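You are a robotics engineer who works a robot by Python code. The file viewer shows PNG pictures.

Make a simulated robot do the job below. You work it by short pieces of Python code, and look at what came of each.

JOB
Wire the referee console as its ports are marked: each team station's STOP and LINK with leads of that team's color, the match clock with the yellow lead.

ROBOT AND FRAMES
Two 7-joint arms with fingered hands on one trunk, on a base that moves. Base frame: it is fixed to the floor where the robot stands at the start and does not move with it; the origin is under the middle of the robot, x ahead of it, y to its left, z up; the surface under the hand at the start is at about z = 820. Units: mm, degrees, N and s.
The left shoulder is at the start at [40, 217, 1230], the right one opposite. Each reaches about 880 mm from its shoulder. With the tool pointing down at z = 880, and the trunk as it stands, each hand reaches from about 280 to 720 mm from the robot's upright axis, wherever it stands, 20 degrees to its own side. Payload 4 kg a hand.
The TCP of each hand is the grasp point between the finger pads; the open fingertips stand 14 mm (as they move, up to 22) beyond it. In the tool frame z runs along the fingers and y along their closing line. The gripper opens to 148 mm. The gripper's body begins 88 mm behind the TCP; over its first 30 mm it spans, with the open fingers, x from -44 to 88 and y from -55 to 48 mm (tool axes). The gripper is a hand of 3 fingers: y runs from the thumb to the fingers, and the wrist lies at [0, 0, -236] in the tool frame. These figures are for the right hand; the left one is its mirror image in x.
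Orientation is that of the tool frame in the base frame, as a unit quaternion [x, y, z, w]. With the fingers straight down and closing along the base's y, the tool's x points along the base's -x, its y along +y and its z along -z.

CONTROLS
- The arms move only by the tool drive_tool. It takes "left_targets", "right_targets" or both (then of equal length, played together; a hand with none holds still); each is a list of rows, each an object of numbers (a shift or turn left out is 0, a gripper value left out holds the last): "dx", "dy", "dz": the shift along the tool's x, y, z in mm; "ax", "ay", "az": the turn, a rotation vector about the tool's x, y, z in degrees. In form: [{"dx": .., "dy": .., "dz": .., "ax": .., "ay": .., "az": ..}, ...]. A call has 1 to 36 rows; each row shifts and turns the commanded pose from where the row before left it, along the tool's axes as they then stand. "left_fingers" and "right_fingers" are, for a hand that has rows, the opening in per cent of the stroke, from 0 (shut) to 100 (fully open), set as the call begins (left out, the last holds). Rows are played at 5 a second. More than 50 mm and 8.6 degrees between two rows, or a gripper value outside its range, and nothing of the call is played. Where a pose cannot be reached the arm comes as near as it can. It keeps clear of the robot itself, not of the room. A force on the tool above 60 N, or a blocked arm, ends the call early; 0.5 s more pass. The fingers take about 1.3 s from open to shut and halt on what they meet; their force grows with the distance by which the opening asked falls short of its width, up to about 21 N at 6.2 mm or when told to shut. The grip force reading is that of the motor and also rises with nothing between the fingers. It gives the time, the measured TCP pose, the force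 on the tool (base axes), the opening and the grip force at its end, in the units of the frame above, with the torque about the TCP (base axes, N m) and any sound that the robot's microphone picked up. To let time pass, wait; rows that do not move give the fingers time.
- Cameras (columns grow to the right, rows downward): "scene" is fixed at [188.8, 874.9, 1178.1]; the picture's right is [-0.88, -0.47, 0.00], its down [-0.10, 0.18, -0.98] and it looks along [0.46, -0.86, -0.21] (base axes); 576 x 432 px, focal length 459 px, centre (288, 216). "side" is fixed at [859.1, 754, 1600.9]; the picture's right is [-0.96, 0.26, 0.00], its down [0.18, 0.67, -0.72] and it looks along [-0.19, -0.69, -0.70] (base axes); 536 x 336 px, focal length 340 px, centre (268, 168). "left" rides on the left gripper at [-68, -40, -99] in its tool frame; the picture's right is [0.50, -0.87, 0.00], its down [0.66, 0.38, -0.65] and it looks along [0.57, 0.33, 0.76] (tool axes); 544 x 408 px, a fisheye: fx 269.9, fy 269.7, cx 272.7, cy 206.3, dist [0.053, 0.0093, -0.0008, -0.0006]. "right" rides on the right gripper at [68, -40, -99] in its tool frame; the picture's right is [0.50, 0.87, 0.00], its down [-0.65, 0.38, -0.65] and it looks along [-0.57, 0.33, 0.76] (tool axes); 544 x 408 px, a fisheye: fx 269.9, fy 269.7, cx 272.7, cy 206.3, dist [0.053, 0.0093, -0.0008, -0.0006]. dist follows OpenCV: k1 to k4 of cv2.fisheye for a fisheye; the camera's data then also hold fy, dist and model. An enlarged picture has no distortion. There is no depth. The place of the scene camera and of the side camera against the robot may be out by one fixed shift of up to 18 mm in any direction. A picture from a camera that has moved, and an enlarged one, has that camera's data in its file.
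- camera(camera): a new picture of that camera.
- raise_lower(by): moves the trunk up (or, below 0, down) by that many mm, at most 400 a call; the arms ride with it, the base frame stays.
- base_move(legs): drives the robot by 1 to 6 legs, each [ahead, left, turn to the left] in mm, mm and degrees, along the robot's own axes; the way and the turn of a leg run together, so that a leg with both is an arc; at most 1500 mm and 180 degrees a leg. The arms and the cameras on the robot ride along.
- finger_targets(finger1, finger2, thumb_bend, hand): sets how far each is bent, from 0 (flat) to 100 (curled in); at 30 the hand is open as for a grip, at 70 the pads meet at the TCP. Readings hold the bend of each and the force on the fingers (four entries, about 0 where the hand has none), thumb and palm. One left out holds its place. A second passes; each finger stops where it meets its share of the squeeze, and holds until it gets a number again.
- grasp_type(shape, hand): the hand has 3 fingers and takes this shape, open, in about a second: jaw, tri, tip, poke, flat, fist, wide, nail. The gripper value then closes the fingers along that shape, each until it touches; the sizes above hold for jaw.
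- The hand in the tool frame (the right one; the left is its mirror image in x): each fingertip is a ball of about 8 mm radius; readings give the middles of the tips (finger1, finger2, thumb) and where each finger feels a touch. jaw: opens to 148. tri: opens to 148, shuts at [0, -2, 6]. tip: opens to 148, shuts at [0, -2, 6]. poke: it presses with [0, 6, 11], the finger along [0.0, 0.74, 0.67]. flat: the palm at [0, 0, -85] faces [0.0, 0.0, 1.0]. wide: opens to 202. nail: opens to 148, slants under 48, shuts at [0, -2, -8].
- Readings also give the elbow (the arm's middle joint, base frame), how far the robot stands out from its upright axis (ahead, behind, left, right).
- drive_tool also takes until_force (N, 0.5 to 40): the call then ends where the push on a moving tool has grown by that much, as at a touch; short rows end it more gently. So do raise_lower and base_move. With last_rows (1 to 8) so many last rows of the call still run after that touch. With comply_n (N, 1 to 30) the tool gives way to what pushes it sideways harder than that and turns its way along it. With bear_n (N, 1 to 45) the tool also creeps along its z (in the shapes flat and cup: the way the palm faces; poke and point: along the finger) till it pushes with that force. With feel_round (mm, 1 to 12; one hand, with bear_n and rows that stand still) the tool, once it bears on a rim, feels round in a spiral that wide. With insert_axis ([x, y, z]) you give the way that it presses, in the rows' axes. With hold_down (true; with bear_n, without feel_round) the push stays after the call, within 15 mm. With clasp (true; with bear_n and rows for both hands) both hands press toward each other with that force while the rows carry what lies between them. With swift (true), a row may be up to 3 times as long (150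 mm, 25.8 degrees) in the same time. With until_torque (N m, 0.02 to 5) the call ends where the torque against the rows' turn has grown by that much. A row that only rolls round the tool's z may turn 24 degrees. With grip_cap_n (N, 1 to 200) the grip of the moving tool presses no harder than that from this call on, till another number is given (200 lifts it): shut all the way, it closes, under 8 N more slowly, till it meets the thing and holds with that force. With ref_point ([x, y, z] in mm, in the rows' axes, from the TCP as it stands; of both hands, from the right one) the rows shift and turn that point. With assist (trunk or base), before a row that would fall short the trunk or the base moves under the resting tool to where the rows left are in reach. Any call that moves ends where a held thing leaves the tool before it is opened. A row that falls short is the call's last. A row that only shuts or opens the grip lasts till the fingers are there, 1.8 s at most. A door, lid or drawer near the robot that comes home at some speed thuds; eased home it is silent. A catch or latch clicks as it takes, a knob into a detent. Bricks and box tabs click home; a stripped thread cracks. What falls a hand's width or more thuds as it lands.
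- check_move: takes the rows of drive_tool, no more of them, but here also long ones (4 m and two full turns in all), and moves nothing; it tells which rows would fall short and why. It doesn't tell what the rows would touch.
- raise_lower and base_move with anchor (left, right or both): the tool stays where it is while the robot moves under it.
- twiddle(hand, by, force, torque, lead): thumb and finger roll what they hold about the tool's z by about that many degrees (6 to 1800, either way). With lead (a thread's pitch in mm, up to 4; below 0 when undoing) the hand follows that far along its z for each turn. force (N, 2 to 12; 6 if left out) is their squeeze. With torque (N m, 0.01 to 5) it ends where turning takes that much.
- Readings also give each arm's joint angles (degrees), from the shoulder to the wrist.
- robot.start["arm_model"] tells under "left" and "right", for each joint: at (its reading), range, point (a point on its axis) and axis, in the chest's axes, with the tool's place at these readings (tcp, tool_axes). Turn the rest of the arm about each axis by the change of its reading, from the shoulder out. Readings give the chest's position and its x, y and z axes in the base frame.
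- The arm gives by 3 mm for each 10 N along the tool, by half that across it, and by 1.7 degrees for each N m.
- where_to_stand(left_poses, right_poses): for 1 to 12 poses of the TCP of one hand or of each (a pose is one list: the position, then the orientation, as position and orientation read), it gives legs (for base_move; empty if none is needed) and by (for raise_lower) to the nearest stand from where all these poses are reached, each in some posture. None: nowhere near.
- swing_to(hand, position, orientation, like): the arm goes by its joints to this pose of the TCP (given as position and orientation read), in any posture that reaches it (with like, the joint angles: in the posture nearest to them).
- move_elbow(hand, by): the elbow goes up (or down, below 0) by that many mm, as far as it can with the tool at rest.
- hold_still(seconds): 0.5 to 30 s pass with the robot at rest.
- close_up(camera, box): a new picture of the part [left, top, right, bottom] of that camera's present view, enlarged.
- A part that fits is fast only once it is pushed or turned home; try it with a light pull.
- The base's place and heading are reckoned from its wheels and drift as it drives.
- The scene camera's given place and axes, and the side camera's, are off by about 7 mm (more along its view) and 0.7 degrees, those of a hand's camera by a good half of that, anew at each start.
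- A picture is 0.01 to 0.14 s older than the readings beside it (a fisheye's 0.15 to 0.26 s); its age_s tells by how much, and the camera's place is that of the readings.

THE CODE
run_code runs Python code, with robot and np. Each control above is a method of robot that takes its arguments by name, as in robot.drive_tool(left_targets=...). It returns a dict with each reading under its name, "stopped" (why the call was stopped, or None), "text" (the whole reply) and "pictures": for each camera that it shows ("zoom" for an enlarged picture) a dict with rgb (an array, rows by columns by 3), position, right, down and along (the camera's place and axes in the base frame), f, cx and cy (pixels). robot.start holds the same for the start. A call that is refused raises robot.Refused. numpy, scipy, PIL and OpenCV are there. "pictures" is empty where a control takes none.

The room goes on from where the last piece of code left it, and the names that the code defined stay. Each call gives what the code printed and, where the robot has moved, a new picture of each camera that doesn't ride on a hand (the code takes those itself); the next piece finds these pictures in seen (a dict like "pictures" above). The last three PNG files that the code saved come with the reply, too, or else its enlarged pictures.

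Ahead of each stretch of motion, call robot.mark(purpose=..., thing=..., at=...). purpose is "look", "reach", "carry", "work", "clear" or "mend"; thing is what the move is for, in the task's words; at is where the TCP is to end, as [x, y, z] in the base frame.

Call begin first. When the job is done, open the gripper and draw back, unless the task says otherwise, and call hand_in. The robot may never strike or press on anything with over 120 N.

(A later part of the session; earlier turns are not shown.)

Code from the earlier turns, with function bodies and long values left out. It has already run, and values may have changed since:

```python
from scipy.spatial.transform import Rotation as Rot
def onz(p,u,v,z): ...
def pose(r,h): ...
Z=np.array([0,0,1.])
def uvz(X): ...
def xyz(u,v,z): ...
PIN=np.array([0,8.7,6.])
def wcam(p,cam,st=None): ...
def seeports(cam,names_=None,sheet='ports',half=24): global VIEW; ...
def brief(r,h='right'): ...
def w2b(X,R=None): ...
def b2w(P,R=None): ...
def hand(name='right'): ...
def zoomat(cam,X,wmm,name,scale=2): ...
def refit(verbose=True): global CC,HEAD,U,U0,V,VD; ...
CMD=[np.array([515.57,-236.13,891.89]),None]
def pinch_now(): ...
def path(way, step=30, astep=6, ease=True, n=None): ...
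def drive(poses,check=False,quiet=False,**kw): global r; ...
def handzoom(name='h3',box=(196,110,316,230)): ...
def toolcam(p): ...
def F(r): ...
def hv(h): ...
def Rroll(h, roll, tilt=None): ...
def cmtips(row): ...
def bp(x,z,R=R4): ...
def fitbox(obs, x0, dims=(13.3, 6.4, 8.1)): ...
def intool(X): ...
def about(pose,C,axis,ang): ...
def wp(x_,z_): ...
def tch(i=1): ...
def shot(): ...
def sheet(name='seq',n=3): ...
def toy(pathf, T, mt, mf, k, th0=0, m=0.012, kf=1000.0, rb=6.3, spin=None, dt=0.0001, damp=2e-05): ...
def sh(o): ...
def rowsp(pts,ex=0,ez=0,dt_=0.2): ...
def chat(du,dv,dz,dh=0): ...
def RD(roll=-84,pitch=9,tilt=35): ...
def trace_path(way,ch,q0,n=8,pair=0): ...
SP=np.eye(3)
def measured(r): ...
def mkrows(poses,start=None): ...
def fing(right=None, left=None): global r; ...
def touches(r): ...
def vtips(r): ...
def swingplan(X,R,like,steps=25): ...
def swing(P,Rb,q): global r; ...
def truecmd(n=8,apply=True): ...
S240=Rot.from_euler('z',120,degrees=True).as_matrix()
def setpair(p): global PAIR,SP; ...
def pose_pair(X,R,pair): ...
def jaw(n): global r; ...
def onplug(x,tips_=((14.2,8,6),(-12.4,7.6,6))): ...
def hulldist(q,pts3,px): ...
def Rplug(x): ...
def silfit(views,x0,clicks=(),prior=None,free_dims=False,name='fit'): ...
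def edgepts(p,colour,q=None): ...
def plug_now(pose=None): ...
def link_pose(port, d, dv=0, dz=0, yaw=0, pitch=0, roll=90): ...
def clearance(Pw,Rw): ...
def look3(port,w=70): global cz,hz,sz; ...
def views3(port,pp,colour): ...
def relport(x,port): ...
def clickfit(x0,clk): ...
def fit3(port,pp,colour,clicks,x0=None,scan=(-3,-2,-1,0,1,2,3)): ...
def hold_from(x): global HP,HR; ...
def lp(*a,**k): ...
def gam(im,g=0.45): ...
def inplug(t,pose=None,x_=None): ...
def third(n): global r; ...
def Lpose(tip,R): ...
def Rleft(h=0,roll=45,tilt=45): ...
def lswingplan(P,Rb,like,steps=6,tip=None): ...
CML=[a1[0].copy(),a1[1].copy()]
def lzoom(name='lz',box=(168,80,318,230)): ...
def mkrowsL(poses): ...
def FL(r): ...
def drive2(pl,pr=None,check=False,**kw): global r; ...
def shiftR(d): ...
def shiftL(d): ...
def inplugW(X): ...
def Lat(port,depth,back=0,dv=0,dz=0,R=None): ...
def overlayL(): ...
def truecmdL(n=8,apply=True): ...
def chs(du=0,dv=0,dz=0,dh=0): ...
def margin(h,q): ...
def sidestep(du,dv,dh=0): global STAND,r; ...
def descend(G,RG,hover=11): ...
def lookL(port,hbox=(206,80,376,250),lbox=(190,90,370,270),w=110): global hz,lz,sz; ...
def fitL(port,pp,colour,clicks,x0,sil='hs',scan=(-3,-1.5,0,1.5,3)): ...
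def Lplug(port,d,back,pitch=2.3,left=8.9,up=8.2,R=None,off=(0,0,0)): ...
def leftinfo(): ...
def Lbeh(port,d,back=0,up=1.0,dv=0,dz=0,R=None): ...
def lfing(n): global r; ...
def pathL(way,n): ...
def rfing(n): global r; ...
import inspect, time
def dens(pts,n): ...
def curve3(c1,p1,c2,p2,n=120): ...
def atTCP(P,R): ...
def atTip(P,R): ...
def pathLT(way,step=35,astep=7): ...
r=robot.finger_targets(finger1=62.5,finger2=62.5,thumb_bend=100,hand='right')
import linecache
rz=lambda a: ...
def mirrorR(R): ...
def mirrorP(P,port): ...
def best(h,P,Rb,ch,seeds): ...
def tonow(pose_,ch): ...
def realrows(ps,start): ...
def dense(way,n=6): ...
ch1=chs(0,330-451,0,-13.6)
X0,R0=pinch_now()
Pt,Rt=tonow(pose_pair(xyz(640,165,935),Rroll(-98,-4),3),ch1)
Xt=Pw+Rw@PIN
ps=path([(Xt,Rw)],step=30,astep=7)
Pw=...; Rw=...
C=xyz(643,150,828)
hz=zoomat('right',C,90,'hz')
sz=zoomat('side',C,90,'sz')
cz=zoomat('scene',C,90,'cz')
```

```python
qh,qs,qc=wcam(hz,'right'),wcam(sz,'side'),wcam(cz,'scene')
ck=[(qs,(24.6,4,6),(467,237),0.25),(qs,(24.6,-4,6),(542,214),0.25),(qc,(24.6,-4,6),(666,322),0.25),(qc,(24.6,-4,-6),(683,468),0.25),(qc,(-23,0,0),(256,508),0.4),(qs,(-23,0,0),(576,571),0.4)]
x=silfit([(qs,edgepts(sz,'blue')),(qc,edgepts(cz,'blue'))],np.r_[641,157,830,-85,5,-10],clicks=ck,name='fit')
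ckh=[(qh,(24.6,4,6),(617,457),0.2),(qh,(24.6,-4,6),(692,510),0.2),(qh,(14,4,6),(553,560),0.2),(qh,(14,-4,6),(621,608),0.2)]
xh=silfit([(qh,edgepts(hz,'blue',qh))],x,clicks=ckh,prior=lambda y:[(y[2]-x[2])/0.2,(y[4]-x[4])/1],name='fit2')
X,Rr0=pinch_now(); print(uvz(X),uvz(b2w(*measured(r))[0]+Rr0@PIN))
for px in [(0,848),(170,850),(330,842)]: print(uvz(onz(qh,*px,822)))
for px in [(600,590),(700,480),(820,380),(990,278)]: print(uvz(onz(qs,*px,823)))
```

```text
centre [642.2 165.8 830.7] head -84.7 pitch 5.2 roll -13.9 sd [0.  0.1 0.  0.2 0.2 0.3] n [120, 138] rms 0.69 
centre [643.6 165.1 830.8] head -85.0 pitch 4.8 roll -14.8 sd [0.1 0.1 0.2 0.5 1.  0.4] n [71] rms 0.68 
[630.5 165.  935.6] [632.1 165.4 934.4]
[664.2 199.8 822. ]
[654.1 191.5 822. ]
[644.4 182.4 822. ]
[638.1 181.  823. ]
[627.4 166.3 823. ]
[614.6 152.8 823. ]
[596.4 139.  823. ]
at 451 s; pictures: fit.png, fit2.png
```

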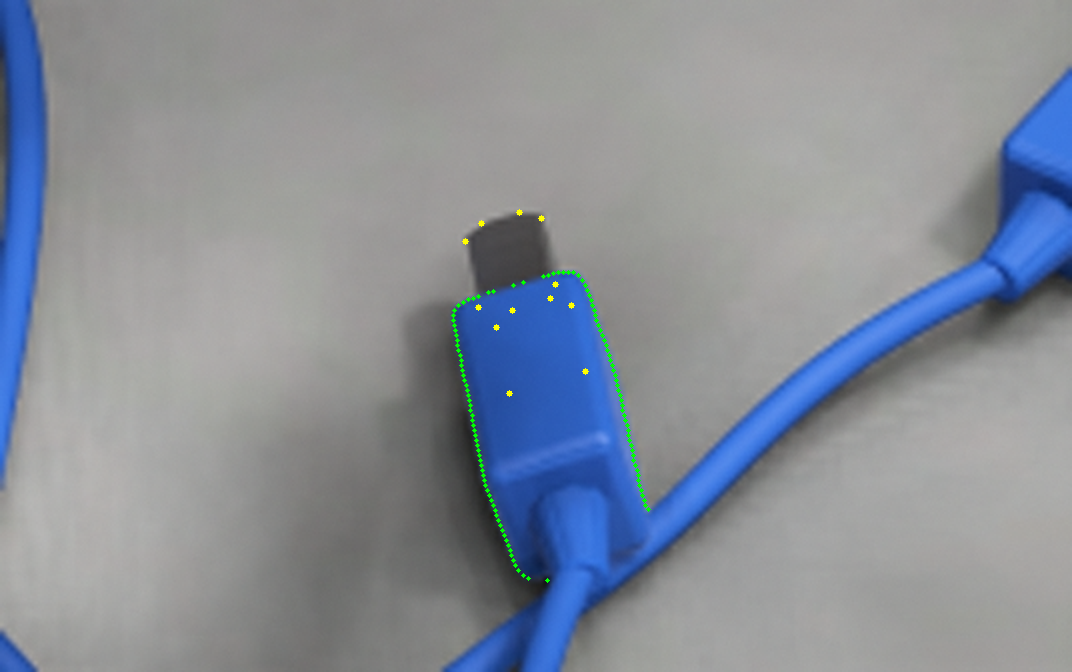

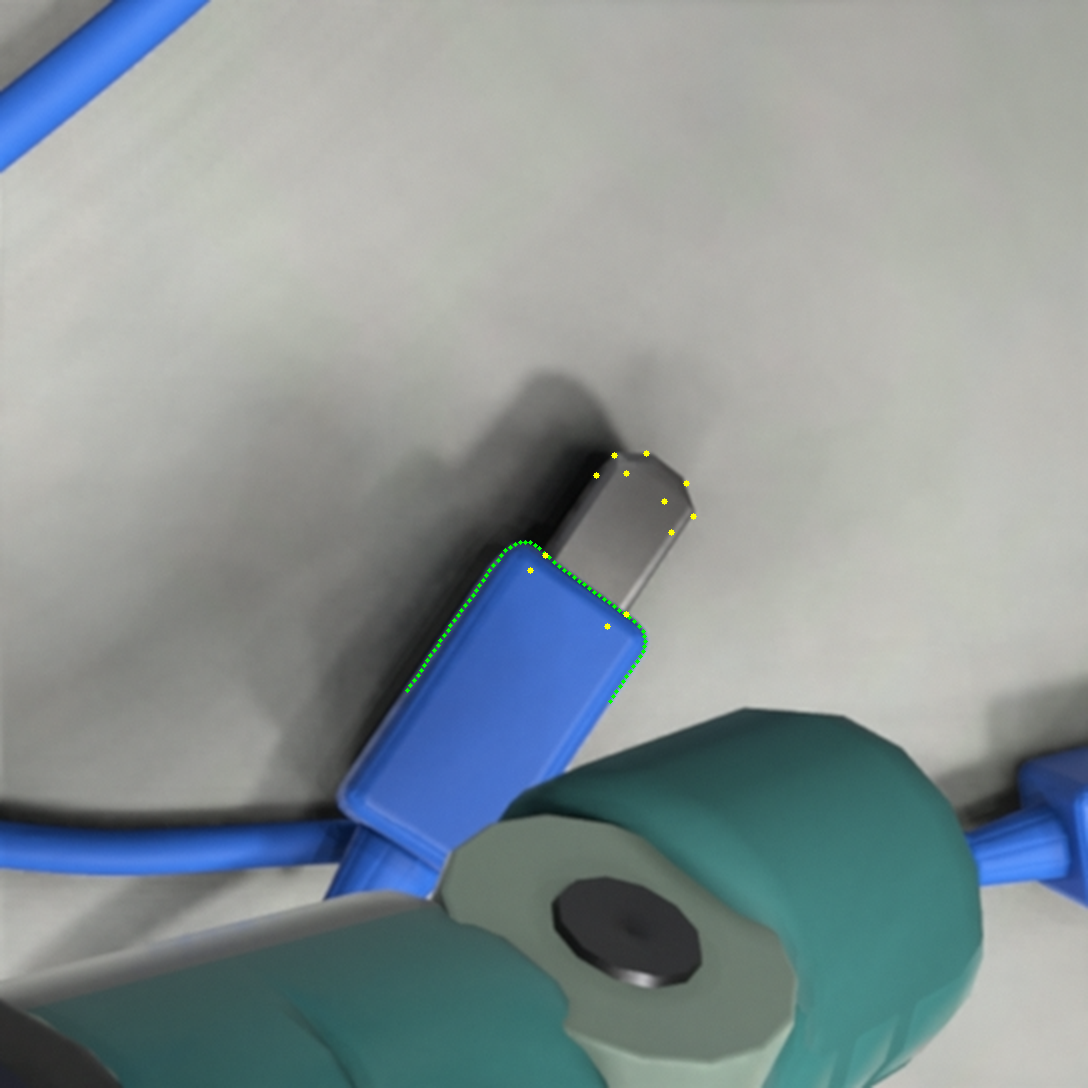

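```python
xB=x.copy()
TH=np.array([-14.3,8.7,6.2]); print('last hold: thumb',(HR.T@(TH-HP)).round(1),'f2',(HR.T@(np.array([10,4,6.])-HP)).round(1))
RG=Rroll(xB[3]-13,-10); Rp=Rplug(xB)
ball=xyz(*xB[:3])+Rp@np.array([-3.0,7+8+1.0,1.5]); Pg=ball-RG@TH; G=Pg+RG@PIN; print('G',uvz(G),'thumb',uvz(ball),'f2 open',uvz(Pg+RG@np.array([19,11,6.])),Rp.T@(Pg+RG@np.array([19,11,6.])-xyz(*xB[:3])),'f2 shut',Rp.T@(Pg+RG@np.array([11,4.5,6.])-xyz(*xB[:3])))
print('cam',uvz(Pg+RG@SP.T@np.array([68,-40,-99])))
aB=hv(xB[3]); HOV=G-aB*8+Z*26
ps=path([(HOV,RG)],step=18,astep=5); print(len(ps)); drive(ps,check=True)
drive(ps,right_fingers=9.7); print(vtips(r).tolist())
r=robot.finger_targets(finger1=100,finger2=62.5,hand='right'); print(r['time'],r['right_bend'],vtips(r).tolist()); time.sleep(0.3)
hz=zoomat('right',xyz(*xB[:3]),90,'hz'); cz=zoomat('scene',xyz(*xB[:3])+Z*12,110,'cz')
```

```text
last hold: thumb [-2.  10.9  1.3] f2 [ -4.5 -13.8   1.6]
G [643.8 172.5 831.3] thumb [657.7 170.5 828.6] f2 open [625.3 176.9 833.3] [-12.7 -15.7  -2.5] f2 shut [-5.9 -9.5  2.1]
cam [733.1 181.8 930.9]
6
check: every row is in reach
right fingertips at the last pose, as now bent (base frame): [[664.0, 17.0, 877.0], [651.0, 56.0, 859.0], [692.0, 40.0, 851.0]]
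t 453.3 stop None P [672.4  41.3 863.9] uvz [646.6 189.1 863.9] F [0.4, 1.5, 0.7] T [0.02, -0.01, 0.02] q [  77.  -14. -129.   10. -122.  121.  -41.] base [136.7, 320.7, -12.9]
   bend [66.0, 66.0, 66.0] ff [0.1, 0.0, 0.0, 0.0, 0.1, 0.0] tips [[13.1, 6.9, 4.4], [-12.4, 7.5, 6.8], [0.0, -14.6, 5.3]] grip 0.1
   > right joints allow a turn about the tool's z of: [210.0, -130.0]
   pinch uvz [645.8 182.  854.4] meas-cmd [ 2.9  0.9 -2.9] rot [ 0.2 -0.2 -0.3]
[[-0.6, -14.8, 4.4], [12.7, 7.0, 6.8], [-12.6, 7.3, 5.3]]
454.9 [91.0, 62.0, 67.0] [[0.2, 22.1, -26.8], [19.4, 11.6, 5.9], [-12.6, 7.3, 5.3]]
at 455 s; pictures: scene, side, hz.png, cz.png
```

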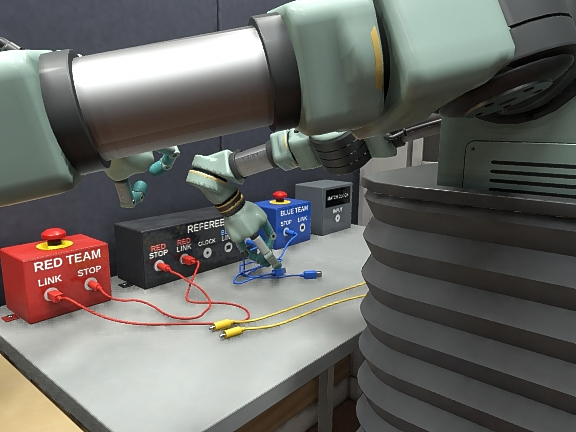

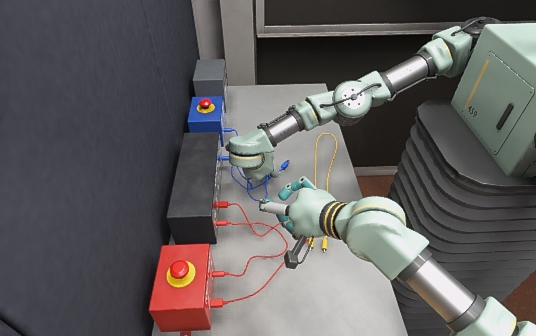

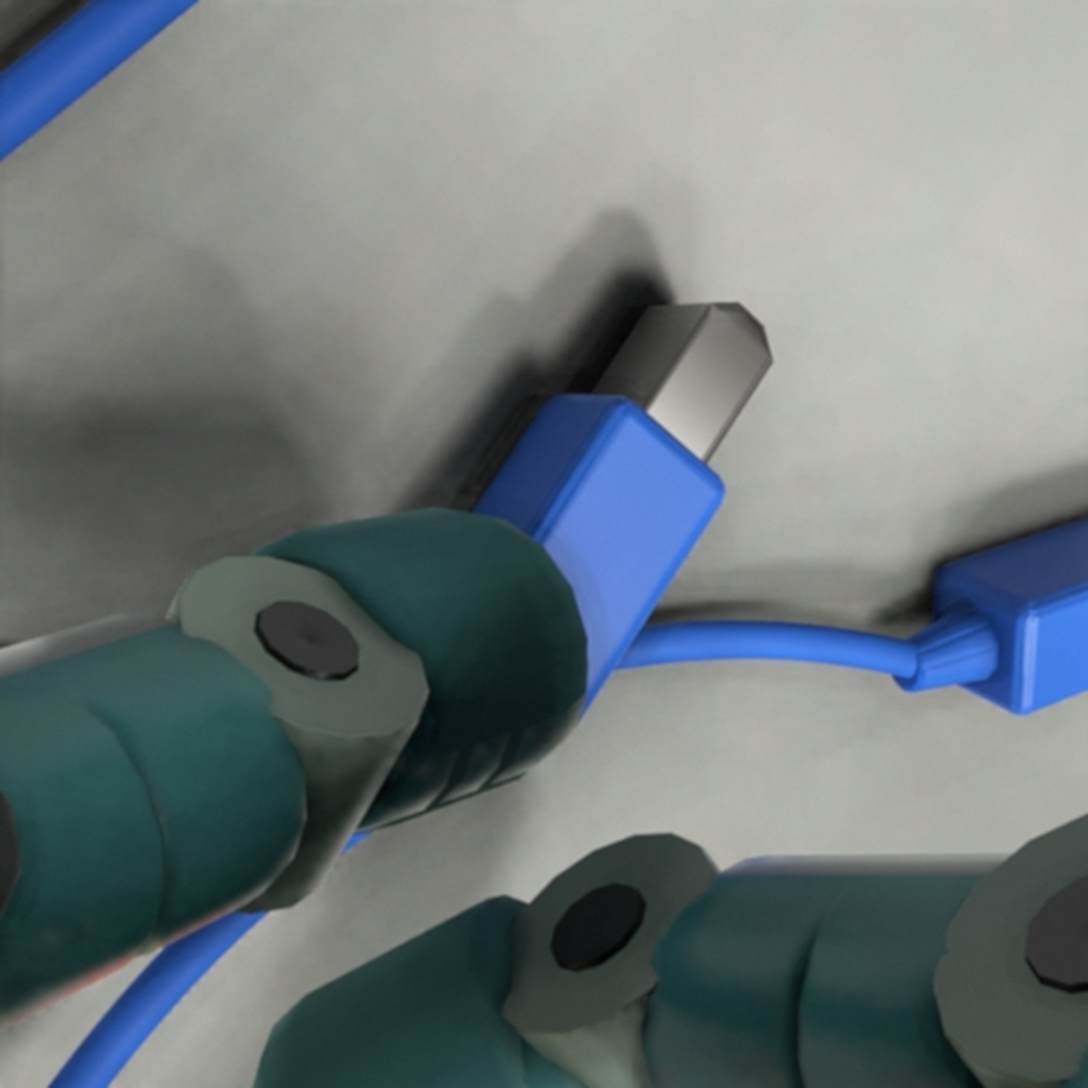

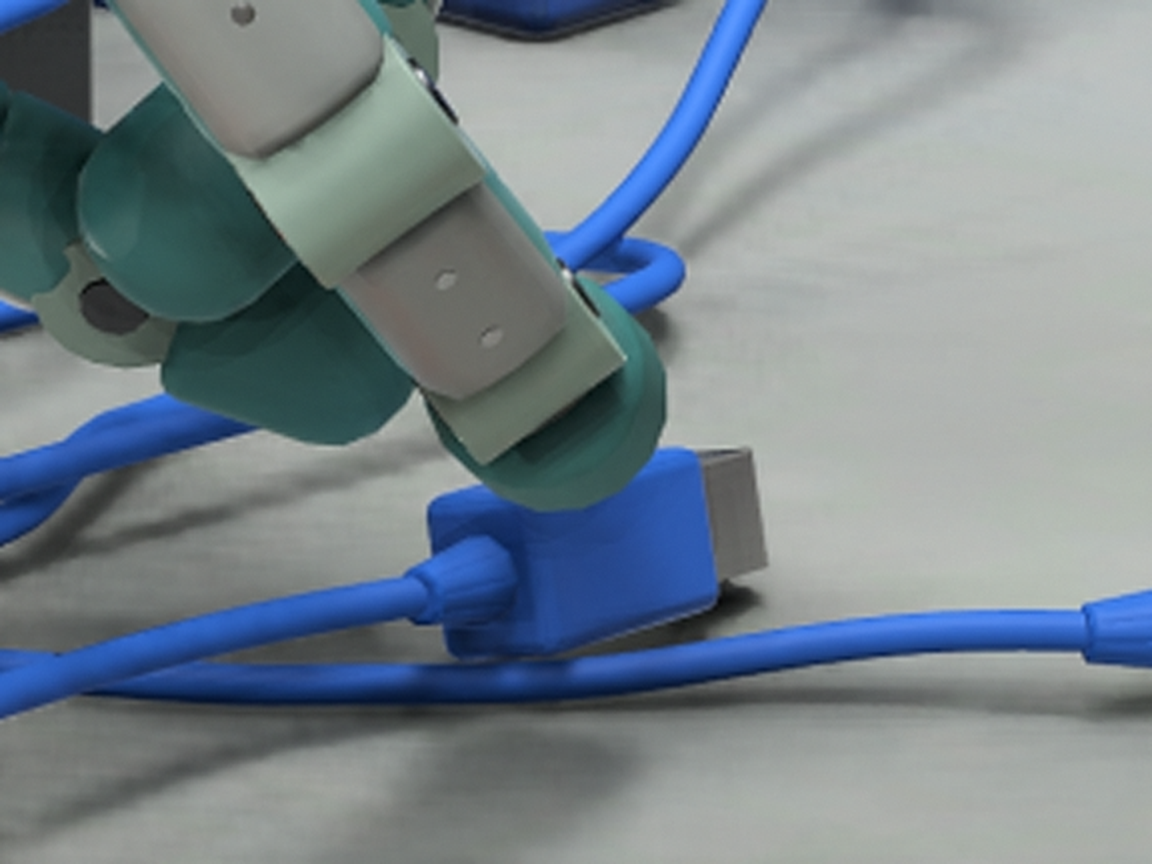

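```python
r=robot.raise_lower(by=-50,anchor='right'); brief(r); print(r['chest position'])
CML[0]=pose(r,'left')[0]; CMD[0]=measured(r)[0]
print(vtips(r).tolist()); truecmd(); truecmdL(); print('meas-cmd',uvz(measured(r)[0]-CMD[0]),np.degrees(Rot.from_matrix(measured(r)[1]@CMD[1].T).as_rotvec()))
hz=zoomat('right',xyz(*xB[:3]),90,'hz'); cz=zoomat('scene',xyz(*xB[:3])+Z*12,110,'cz')
```

```text
t 457.1 stop None P [671.8  41.5 865.4] uvz [646.  189.2 865.4] F [0.1, -0.8, 0.6] T [0.01, -0.03, 0.03] q [  82.   -8. -125.   25. -125.  121.  -34.] base [136.7, 320.7, -12.9]
   bend [100.0, 62.0, 35.0] ff [0.0, 0.1, 0.1, 0.0, 0.0, 0.1] tips [[-18.5, -11.8, -46.4], [-19.8, 11.0, 5.9], [0.0, -14.6, 5.3]] grip 0.0
   > right hand out of reach, approached as far as the arm can: row 1
[141.3, 322.3, 1211.7]
[[-1.0, 21.9, -46.4], [19.4, 11.6, 5.9], [-12.6, 7.3, 5.3]]
   true cmd - CMD [-2.3 -0.4  1. ] sd 0.27
   true left cmd - CML [-1.1 -0.3 -0.5] sd 0.25
meas-cmd [ 2.3  0.4 -1. ] [ 0.  -0.2 -0.2]
at 457 s; pictures: scene, side, hz.png, cz.png
```

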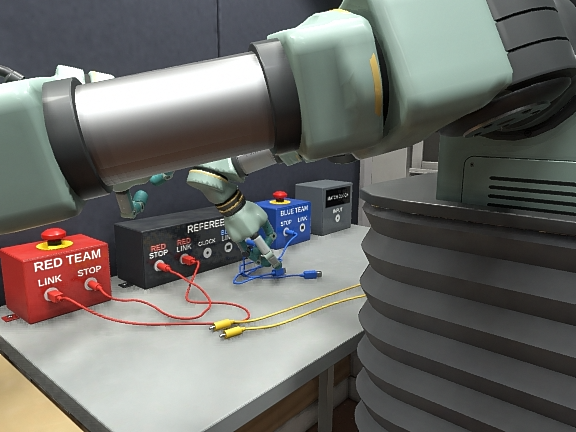

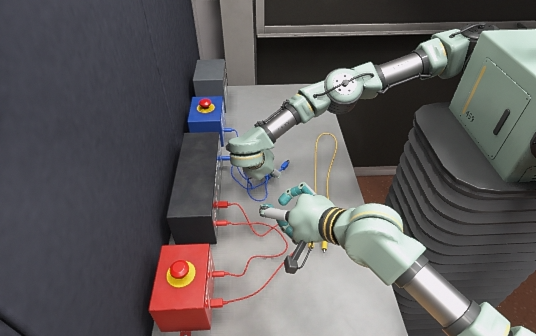

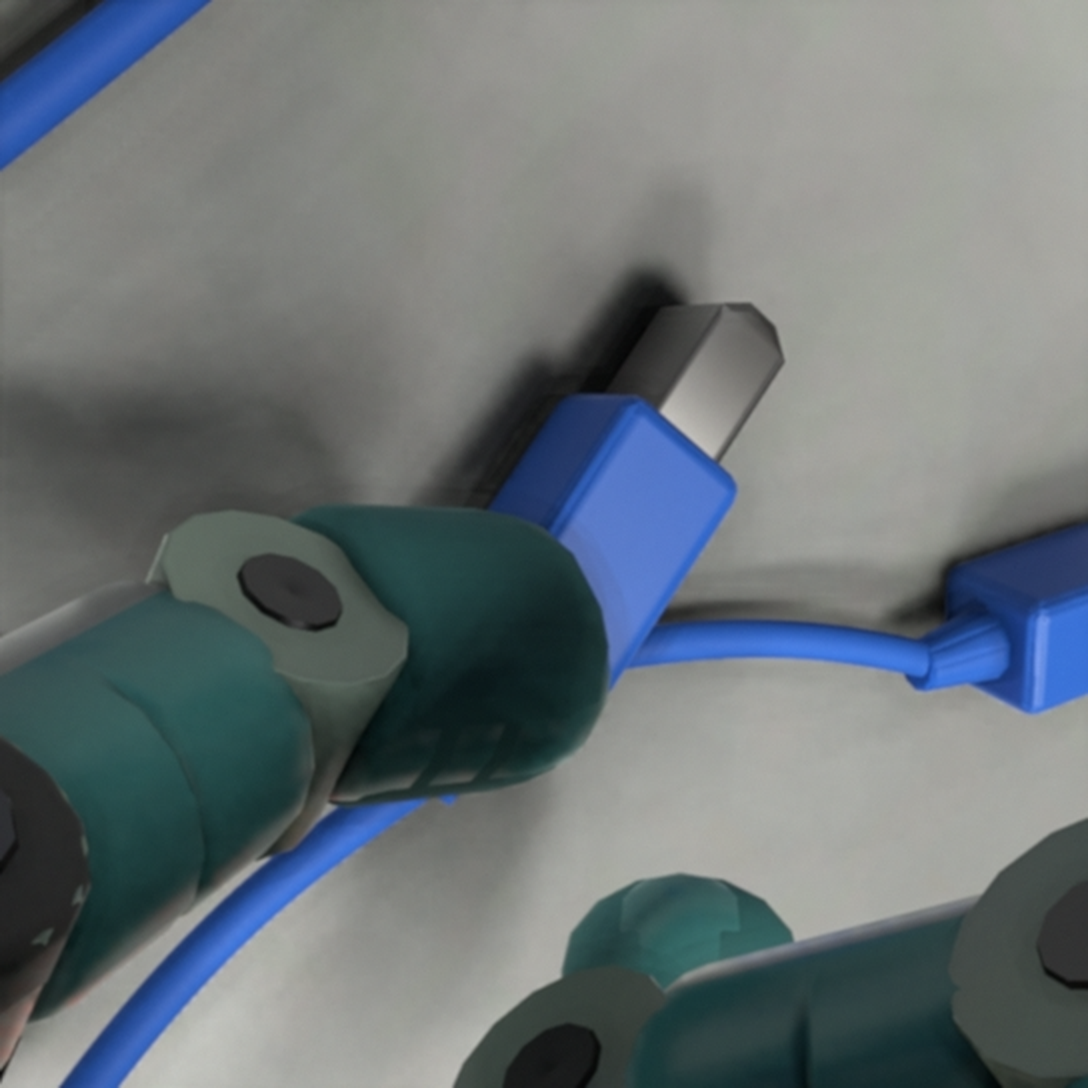

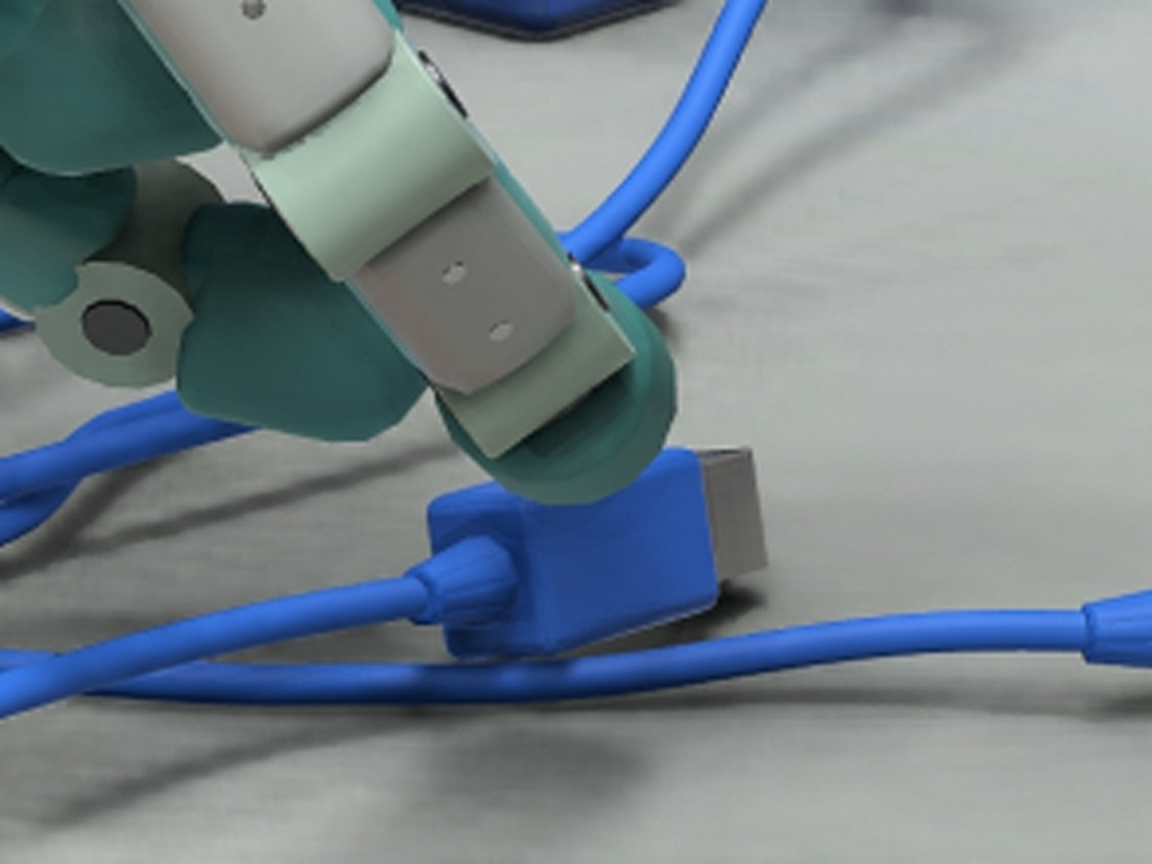

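```python
print(r['text'])
rg=np.random.default_rng(3); D=[];Y=[]
for i in range(12):
    d=rg.uniform(-1,1,3)*[20,20,10]+[0,0,-35]
    y=cmtips(dict(dx=float(d[0]),dy=float(d[1]),dz=float(d[2])))
    if y is not None: D.append(d);Y.append(y)
D=np.array(D);Y=np.array(Y); R_=CMD[1]@SP.T
print(((Y-CMD[0])@R_-D[:,None,:]).mean(0)@SP)
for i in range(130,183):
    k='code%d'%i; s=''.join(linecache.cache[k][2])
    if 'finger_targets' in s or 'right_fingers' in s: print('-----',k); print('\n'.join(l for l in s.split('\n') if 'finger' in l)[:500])
```

```text
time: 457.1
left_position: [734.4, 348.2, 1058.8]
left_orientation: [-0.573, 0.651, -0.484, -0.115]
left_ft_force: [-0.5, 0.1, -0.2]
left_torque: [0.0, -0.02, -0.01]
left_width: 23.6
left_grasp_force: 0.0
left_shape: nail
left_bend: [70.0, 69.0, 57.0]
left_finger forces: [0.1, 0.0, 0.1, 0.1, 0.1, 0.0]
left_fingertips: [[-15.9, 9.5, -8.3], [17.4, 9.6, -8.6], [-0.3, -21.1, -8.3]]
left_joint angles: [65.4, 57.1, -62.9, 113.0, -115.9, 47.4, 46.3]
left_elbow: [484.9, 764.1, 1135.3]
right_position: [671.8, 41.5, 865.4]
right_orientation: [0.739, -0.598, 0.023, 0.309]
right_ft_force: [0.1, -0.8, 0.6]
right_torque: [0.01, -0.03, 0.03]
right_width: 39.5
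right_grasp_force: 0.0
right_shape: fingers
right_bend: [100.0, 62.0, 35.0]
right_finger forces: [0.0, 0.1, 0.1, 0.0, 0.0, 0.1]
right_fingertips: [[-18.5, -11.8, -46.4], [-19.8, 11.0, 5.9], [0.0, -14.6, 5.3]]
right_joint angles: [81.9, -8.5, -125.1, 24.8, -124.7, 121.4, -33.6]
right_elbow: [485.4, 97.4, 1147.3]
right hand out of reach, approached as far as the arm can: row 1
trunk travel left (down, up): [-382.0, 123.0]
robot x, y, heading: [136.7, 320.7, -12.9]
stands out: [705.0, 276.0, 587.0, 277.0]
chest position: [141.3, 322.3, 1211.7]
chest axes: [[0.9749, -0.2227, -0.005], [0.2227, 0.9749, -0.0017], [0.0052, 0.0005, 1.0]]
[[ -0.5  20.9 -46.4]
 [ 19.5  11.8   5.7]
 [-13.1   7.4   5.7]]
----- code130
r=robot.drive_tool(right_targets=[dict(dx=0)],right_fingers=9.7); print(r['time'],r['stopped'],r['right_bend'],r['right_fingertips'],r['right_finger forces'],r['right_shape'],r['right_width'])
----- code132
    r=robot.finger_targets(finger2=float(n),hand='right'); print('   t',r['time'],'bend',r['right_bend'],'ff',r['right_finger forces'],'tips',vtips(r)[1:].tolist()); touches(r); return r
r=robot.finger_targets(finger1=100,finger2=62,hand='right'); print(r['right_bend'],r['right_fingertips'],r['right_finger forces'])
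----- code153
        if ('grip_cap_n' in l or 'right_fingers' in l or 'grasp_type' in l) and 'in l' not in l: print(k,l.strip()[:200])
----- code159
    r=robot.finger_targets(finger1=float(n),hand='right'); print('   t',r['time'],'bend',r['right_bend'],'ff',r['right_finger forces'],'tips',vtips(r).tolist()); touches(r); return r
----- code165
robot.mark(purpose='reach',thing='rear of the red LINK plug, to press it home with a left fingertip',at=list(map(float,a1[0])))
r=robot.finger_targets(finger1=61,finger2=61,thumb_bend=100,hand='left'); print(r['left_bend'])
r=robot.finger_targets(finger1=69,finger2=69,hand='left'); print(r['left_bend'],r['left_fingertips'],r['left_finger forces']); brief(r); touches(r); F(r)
at 457 s; pictures: scene, side
```

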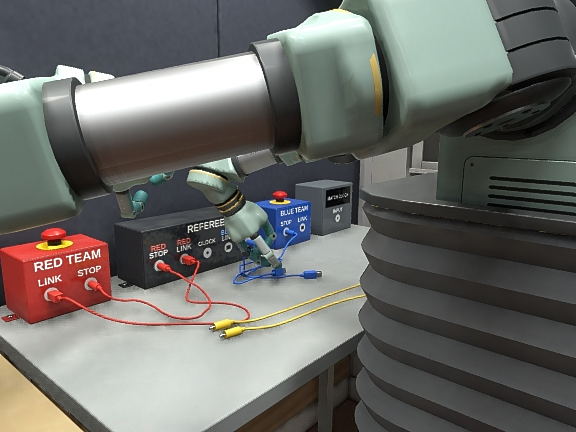

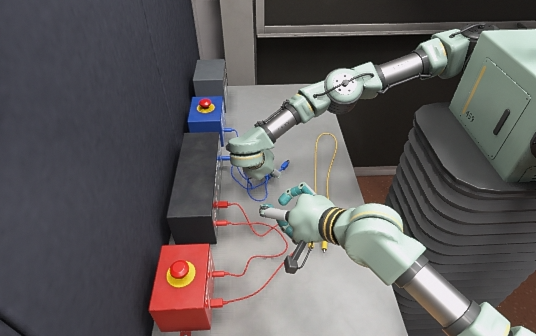

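```python
qh=wcam(hz,'right')
ckh=[(qh,(24.6,4,6),(722,305),0.2),(qh,(24.6,-4,6),(783,358),0.2),(qh,(14,4,6),(660,411),0.2),(qh,(14,-4,6),(718,459),0.2),(qh,(24.6,4,-6),(660,309),0.2)]
xh=silfit([(qh,edgepts(hz,'blue',qh))],xB,clicks=ckh,prior=lambda y:[(y[2]-xB[2])/0.4,(y[4]-xB[4])/1],name='fit2')
Pm,Rm=b2w(*measured(r)); Pc,Rc_=b2w(*CMD); print('meas-cmd',uvz(Pm-Pc))
TH=np.array([-13.1,7.4,5.7])
xg=xB.copy(); xg[:3]=xh[:3]-uvz(Pm-Pc)*0.8; print('plug in command terms',xg)
RG=Rroll(xg[3]-13,-10); Rp=Rplug(xg)
ball=xyz(*xg[:3])+Rp@np.array([-0.8,14.2,1.8]); Pg=ball-RG@TH; G=Pg+RG@PIN; print('G',uvz(G),'thumb',uvz(ball),'f2 open',uvz(Pg+RG@np.array([19.5,11.8,5.7])),Rp.T@(Pg+RG@np.array([19.5,11.8,5.7])-xyz(*xg[:3])),'f2 shut',Rp.T@(Pg+RG@np.array([12,5,6.])-xyz(*xg[:3])))
print(uvz(pinch_now()[0])); drive([w2b(G+Z*k-RG@PIN,RG) for k in (15,8,0,-3)],check=True)
```

```text
centre [642.6 164.6 830.9] head -83.9 pitch 4.4 roll -13.8 sd [0.3 0.1 0.4 0.5 0.5 0.6] n [87] rms 0.63 
meas-cmd [ 2.3  0.4 -1. ]
plug in command terms [640.7 164.3 831.6 -84.7   5.2 -13.9]
G [642.  169.2 831.3] thumb [654.8 166.5 830. ] f2 open [623.  174.5 833.2] [-11.9 -16.3  -3.5] f2 shut [ -4.7 -10.7   0.9]
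[642.2 180.6 855.8]
check: every row is in reach
right fingertips at the last pose, as now bent (base frame): [[687.0, 69.0, 864.0], [649.0, 44.0, 830.0], [678.0, 29.0, 827.0]]
at 457 s; pictures: scene, side, fit2.png
```

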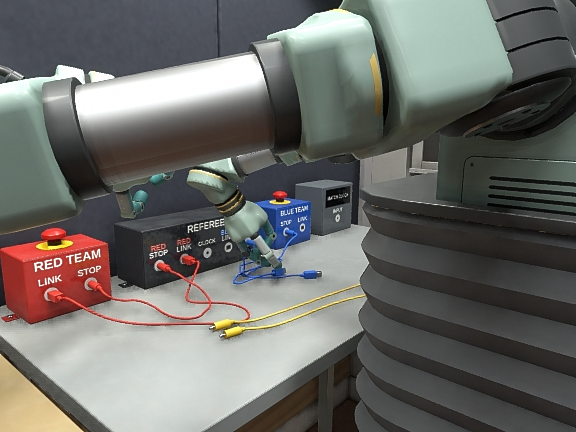

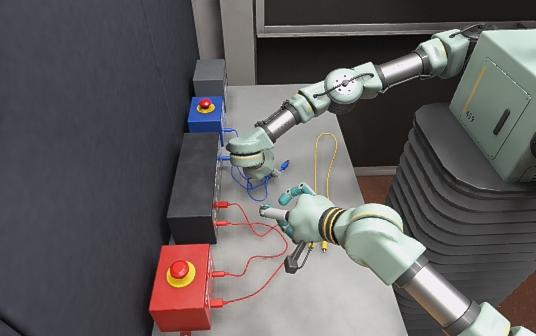

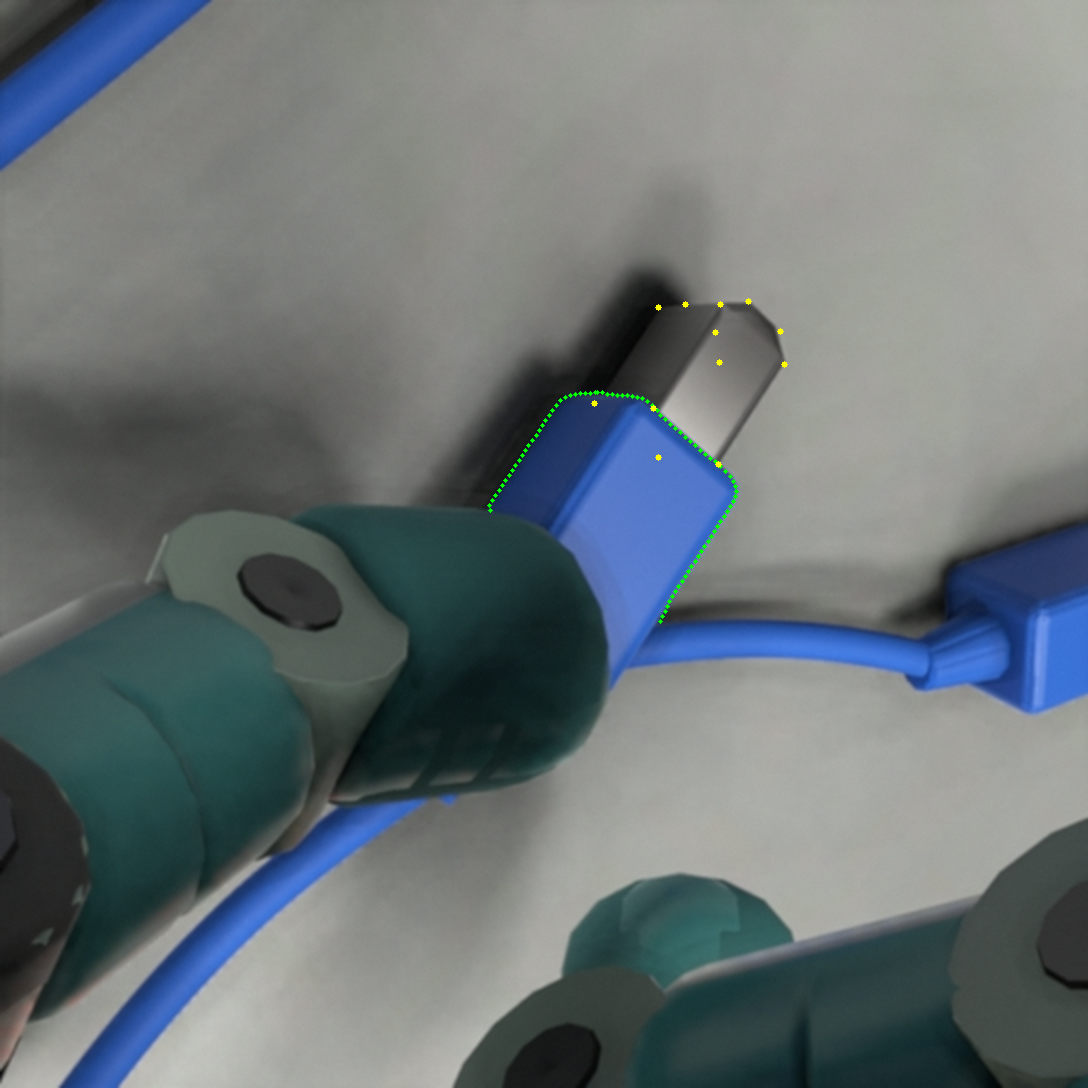

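```python
upv=Rp[:,2]; G=G+Z*0.4
ps=path([(G+upv*14,RG)],n=3)+[w2b(G+upv*k-RG@PIN,RG) for k in (9,5,2.3,0.7,0,0)]
drive(ps); touches(r); F(r); print(vtips(r).tolist()); time.sleep(0.3)
hz=handzoom('hz',(190,110,340,260)); cz=zoomat('scene',xyz(*xB[:3])+Z*5,90,'cz')
```

```text
t 459.3 stop None P [670.3  30.1 838.5] uvz [647.  177.7 838.5] F [-0.7, 0.3, 0.8] T [-0.01, 0.0, 0.0] q [  77.  -10. -121.   16. -130.  120.  -38.] base [136.7, 320.7, -12.9]
   bend [100.0, 62.0, 35.0] ff [0.0, 0.1, 0.0, 0.0, 0.9, 0.0] tips [[-18.5, -11.8, -46.4], [-19.8, 11.0, 5.9], [-0.1, -14.1, 5.9]] grip 0.3
   > right_touch: [-, -, [-5.2, -20.6, 11.2]]
   > right joints allow a turn about the tool's z of: [210.0, -140.0]
   pinch uvz [645.6 170.  829.5] meas-cmd [ 3.7  0.  -2.2] rot [ 0.1 -0.2 -0.3]
   touch th x -15.2 down 17.7 fwd -5.7
   force u,v,z [-0.7  0.1  0.8]
[[-1.0, 21.9, -46.4], [19.4, 11.6, 5.9], [-12.2, 7.1, 5.9]]
at 459 s; pictures: scene, side, hz.png, cz.png
```

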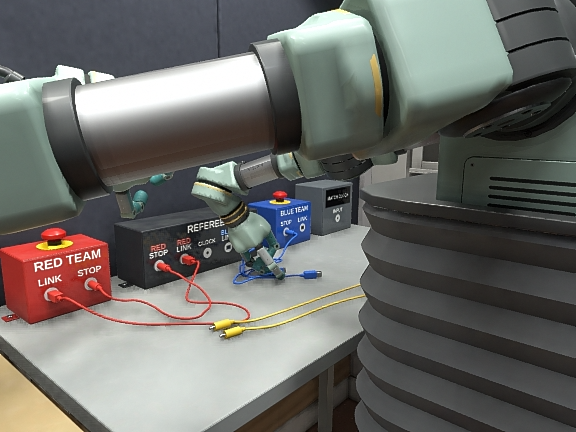

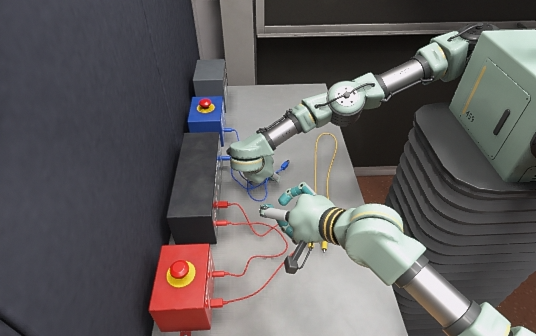

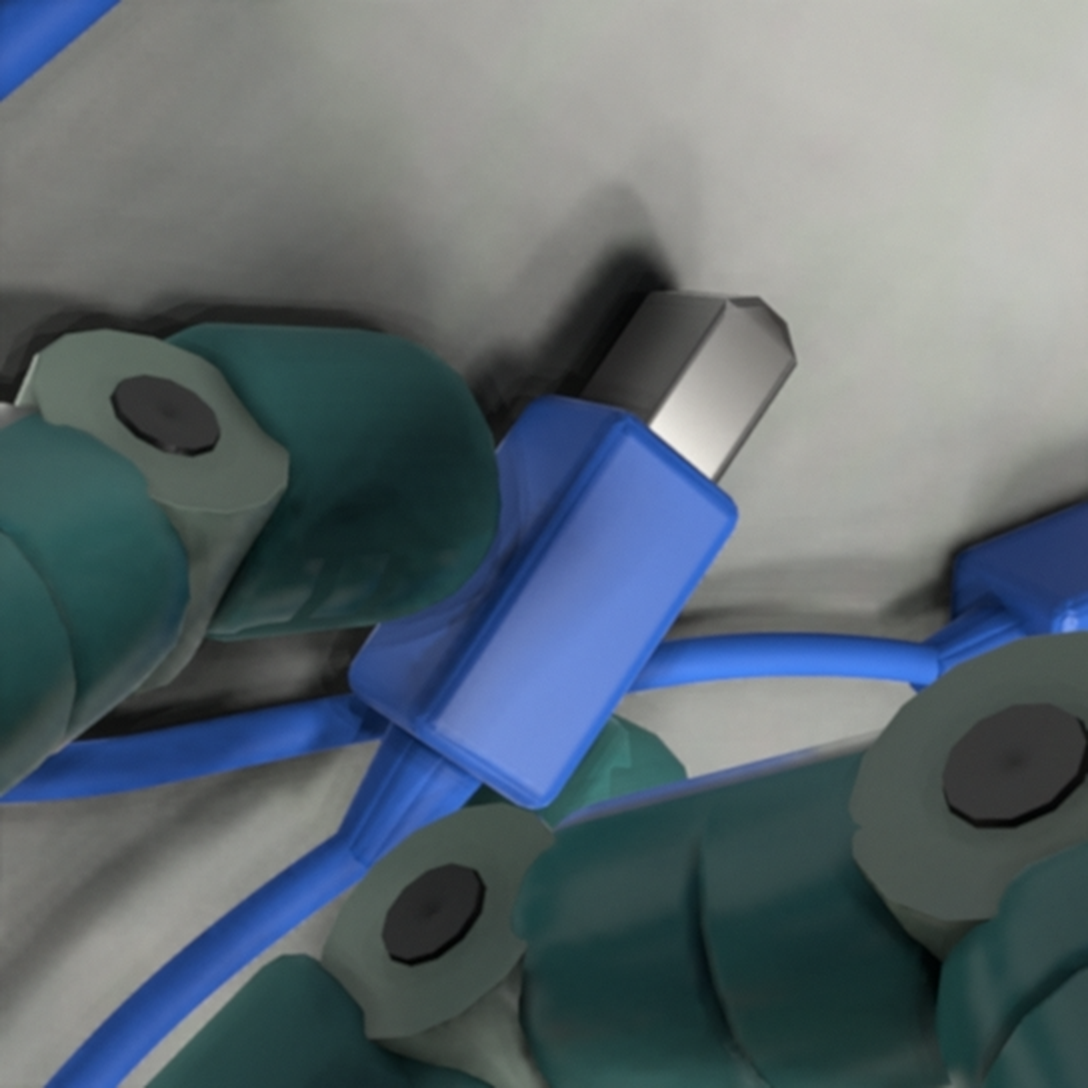

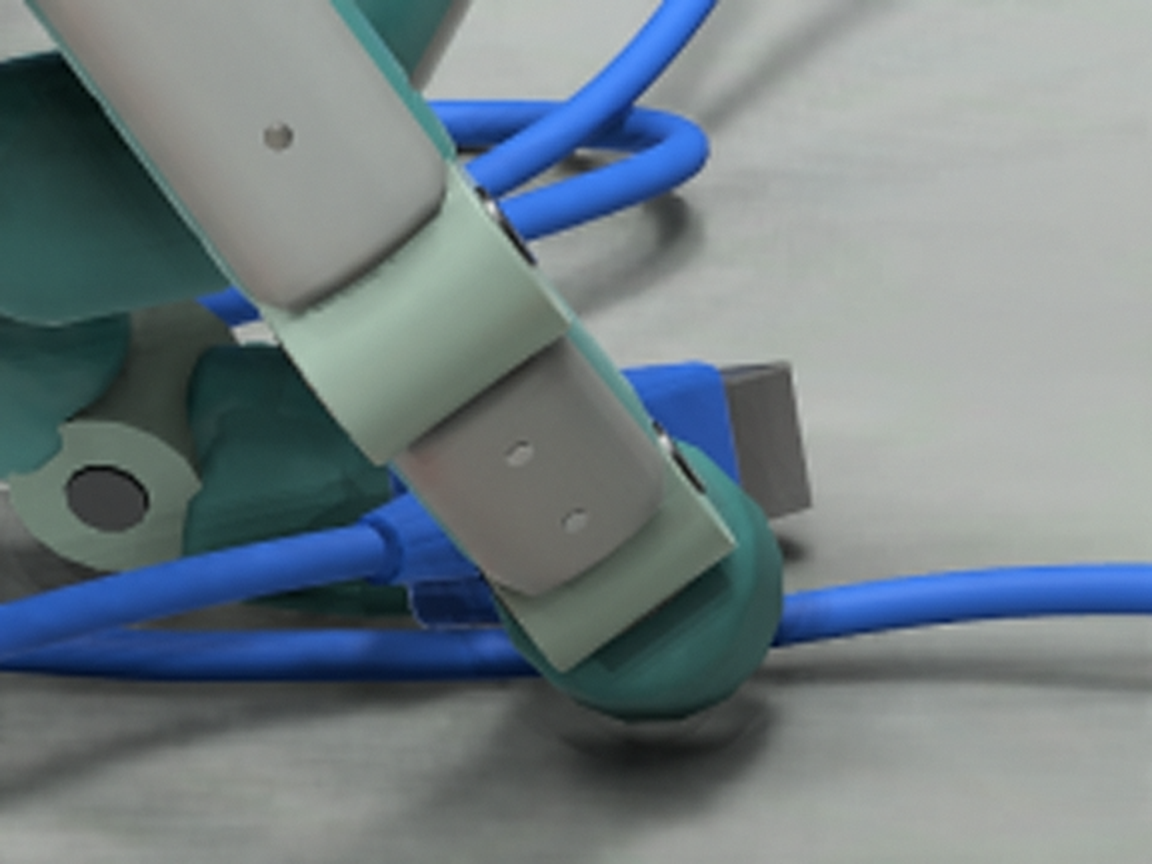

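```python
qh=wcam(hz,'right')
ckh=[(qh,(24.6,4,6),(727,298),0.2),(qh,(24.6,-4,6),(795,362),0.2),(qh,(14,4,6),(650,425),0.2),(qh,(14,-4,6),(715,481),0.2),(qh,(24.6,4,-6),(650,294),0.2),(qh,(-23,0,0),(350,850),0.4)]
xh=silfit([(qh,edgepts(hz,'blue',qh))],xB,clicks=ckh,prior=lambda y:[(y[2]-xB[2])/0.7,(y[4]-xB[4])/1],name='fit2')
Pm,Rm=b2w(*measured(r))
for t in vtips(r): print((Rplug(xh).T@(Pm+Rm@t-xyz(*xh[:3]))).round(1))
```

```text
centre [644.9 165.3 833.1] head -85.3 pitch 4.2 roll -17.2 sd [0.4 0.1 0.5 0.5 0.5 1.1] n [101] rms 0.78 
[-45.    7.9  31.7]
[-11.1 -15.7  -7.7]
[-0.4 13.5 -0.8]
at 459 s; pictures: fit2.png
```

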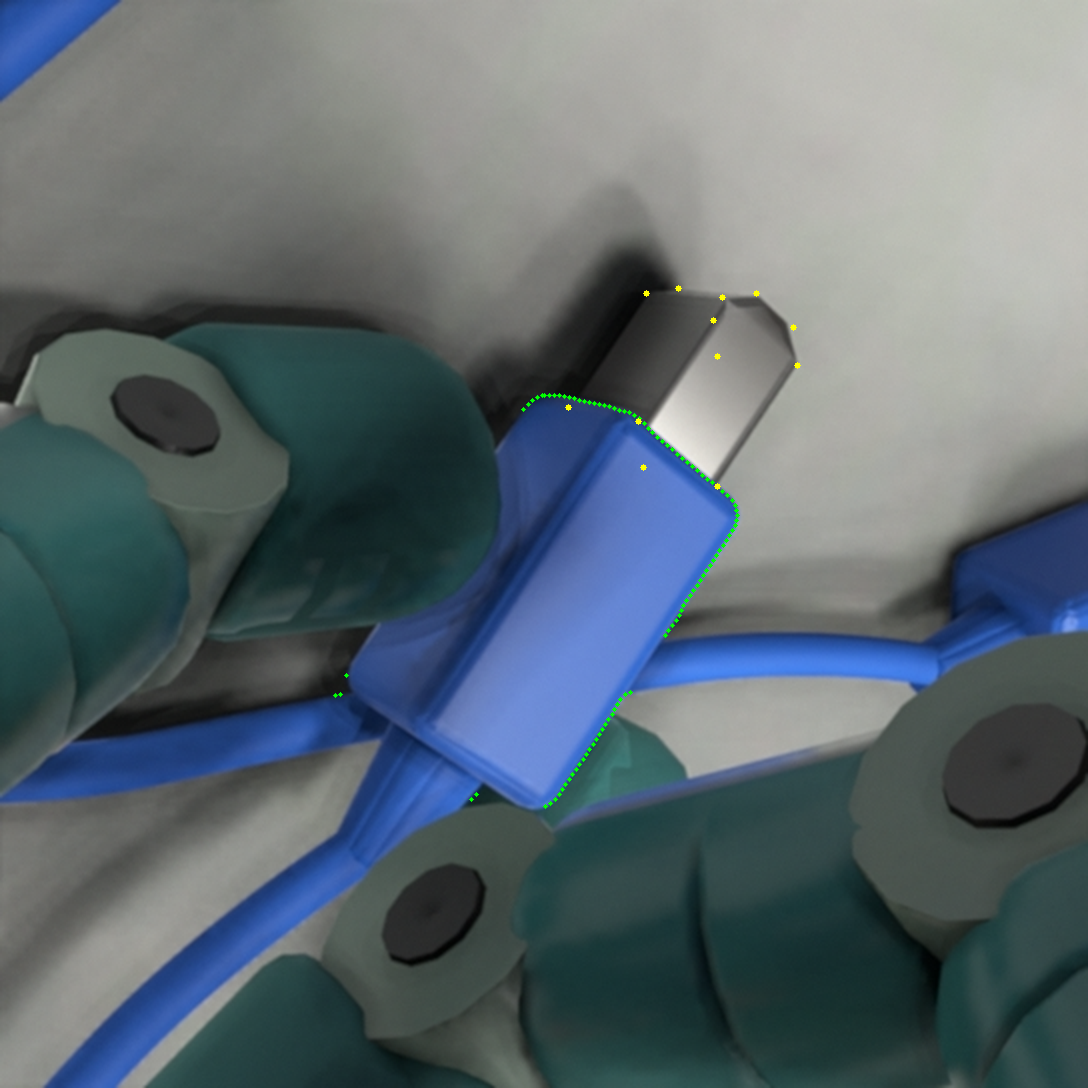

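```python
d=xyz(-1.2,-0.5,2.3)
drive([shiftR(d*k) for k in (.6,1,1)]); touches(r)
jaw(73); time.sleep(0.3)
hz=handzoom('hz',(190,110,340,260)); cz=zoomat('scene',xyz(*xB[:3])+Z*5,90,'cz')
```

```text
t 460.2 stop None P [667.3  31.2 841.9] uvz [643.8 178.1 841.9] F [0.1, -0.7, -0.4] T [0.01, -0.02, 0.0] q [  78.   -8. -120.   23. -130.  120.  -34.] base [136.7, 320.7, -12.9]
   bend [100.0, 62.0, 35.0] ff [0.0, 0.0, 0.0, 0.1, 0.0, 0.0] tips [[-18.5, -11.8, -46.4], [-19.8, 11.0, 5.9], [0.8, -14.6, 6.2]] grip 0.0
   > right joints allow a turn about the tool's z of: [210.0, -140.0]
   pinch uvz [643.1 171.1 831.6] meas-cmd [ 2.7  1.8 -2.4] rot [ 0.1 -0.2 -0.2]
   t 461.5 bend [100.0, 66.0, 35.0] ff [0.1, 2.7, 0.1, 0.0, 2.7, 0.0] tips [[12.4, 7.1, 7.0], [-14.2, 8.9, 6.7]]
   touch f2 x 5.4 down 10.6 fwd -2.6
   touch th x -8.4 down 9.8 fwd -3.0
at 461 s; pictures: scene, side, hz.png, cz.png
```

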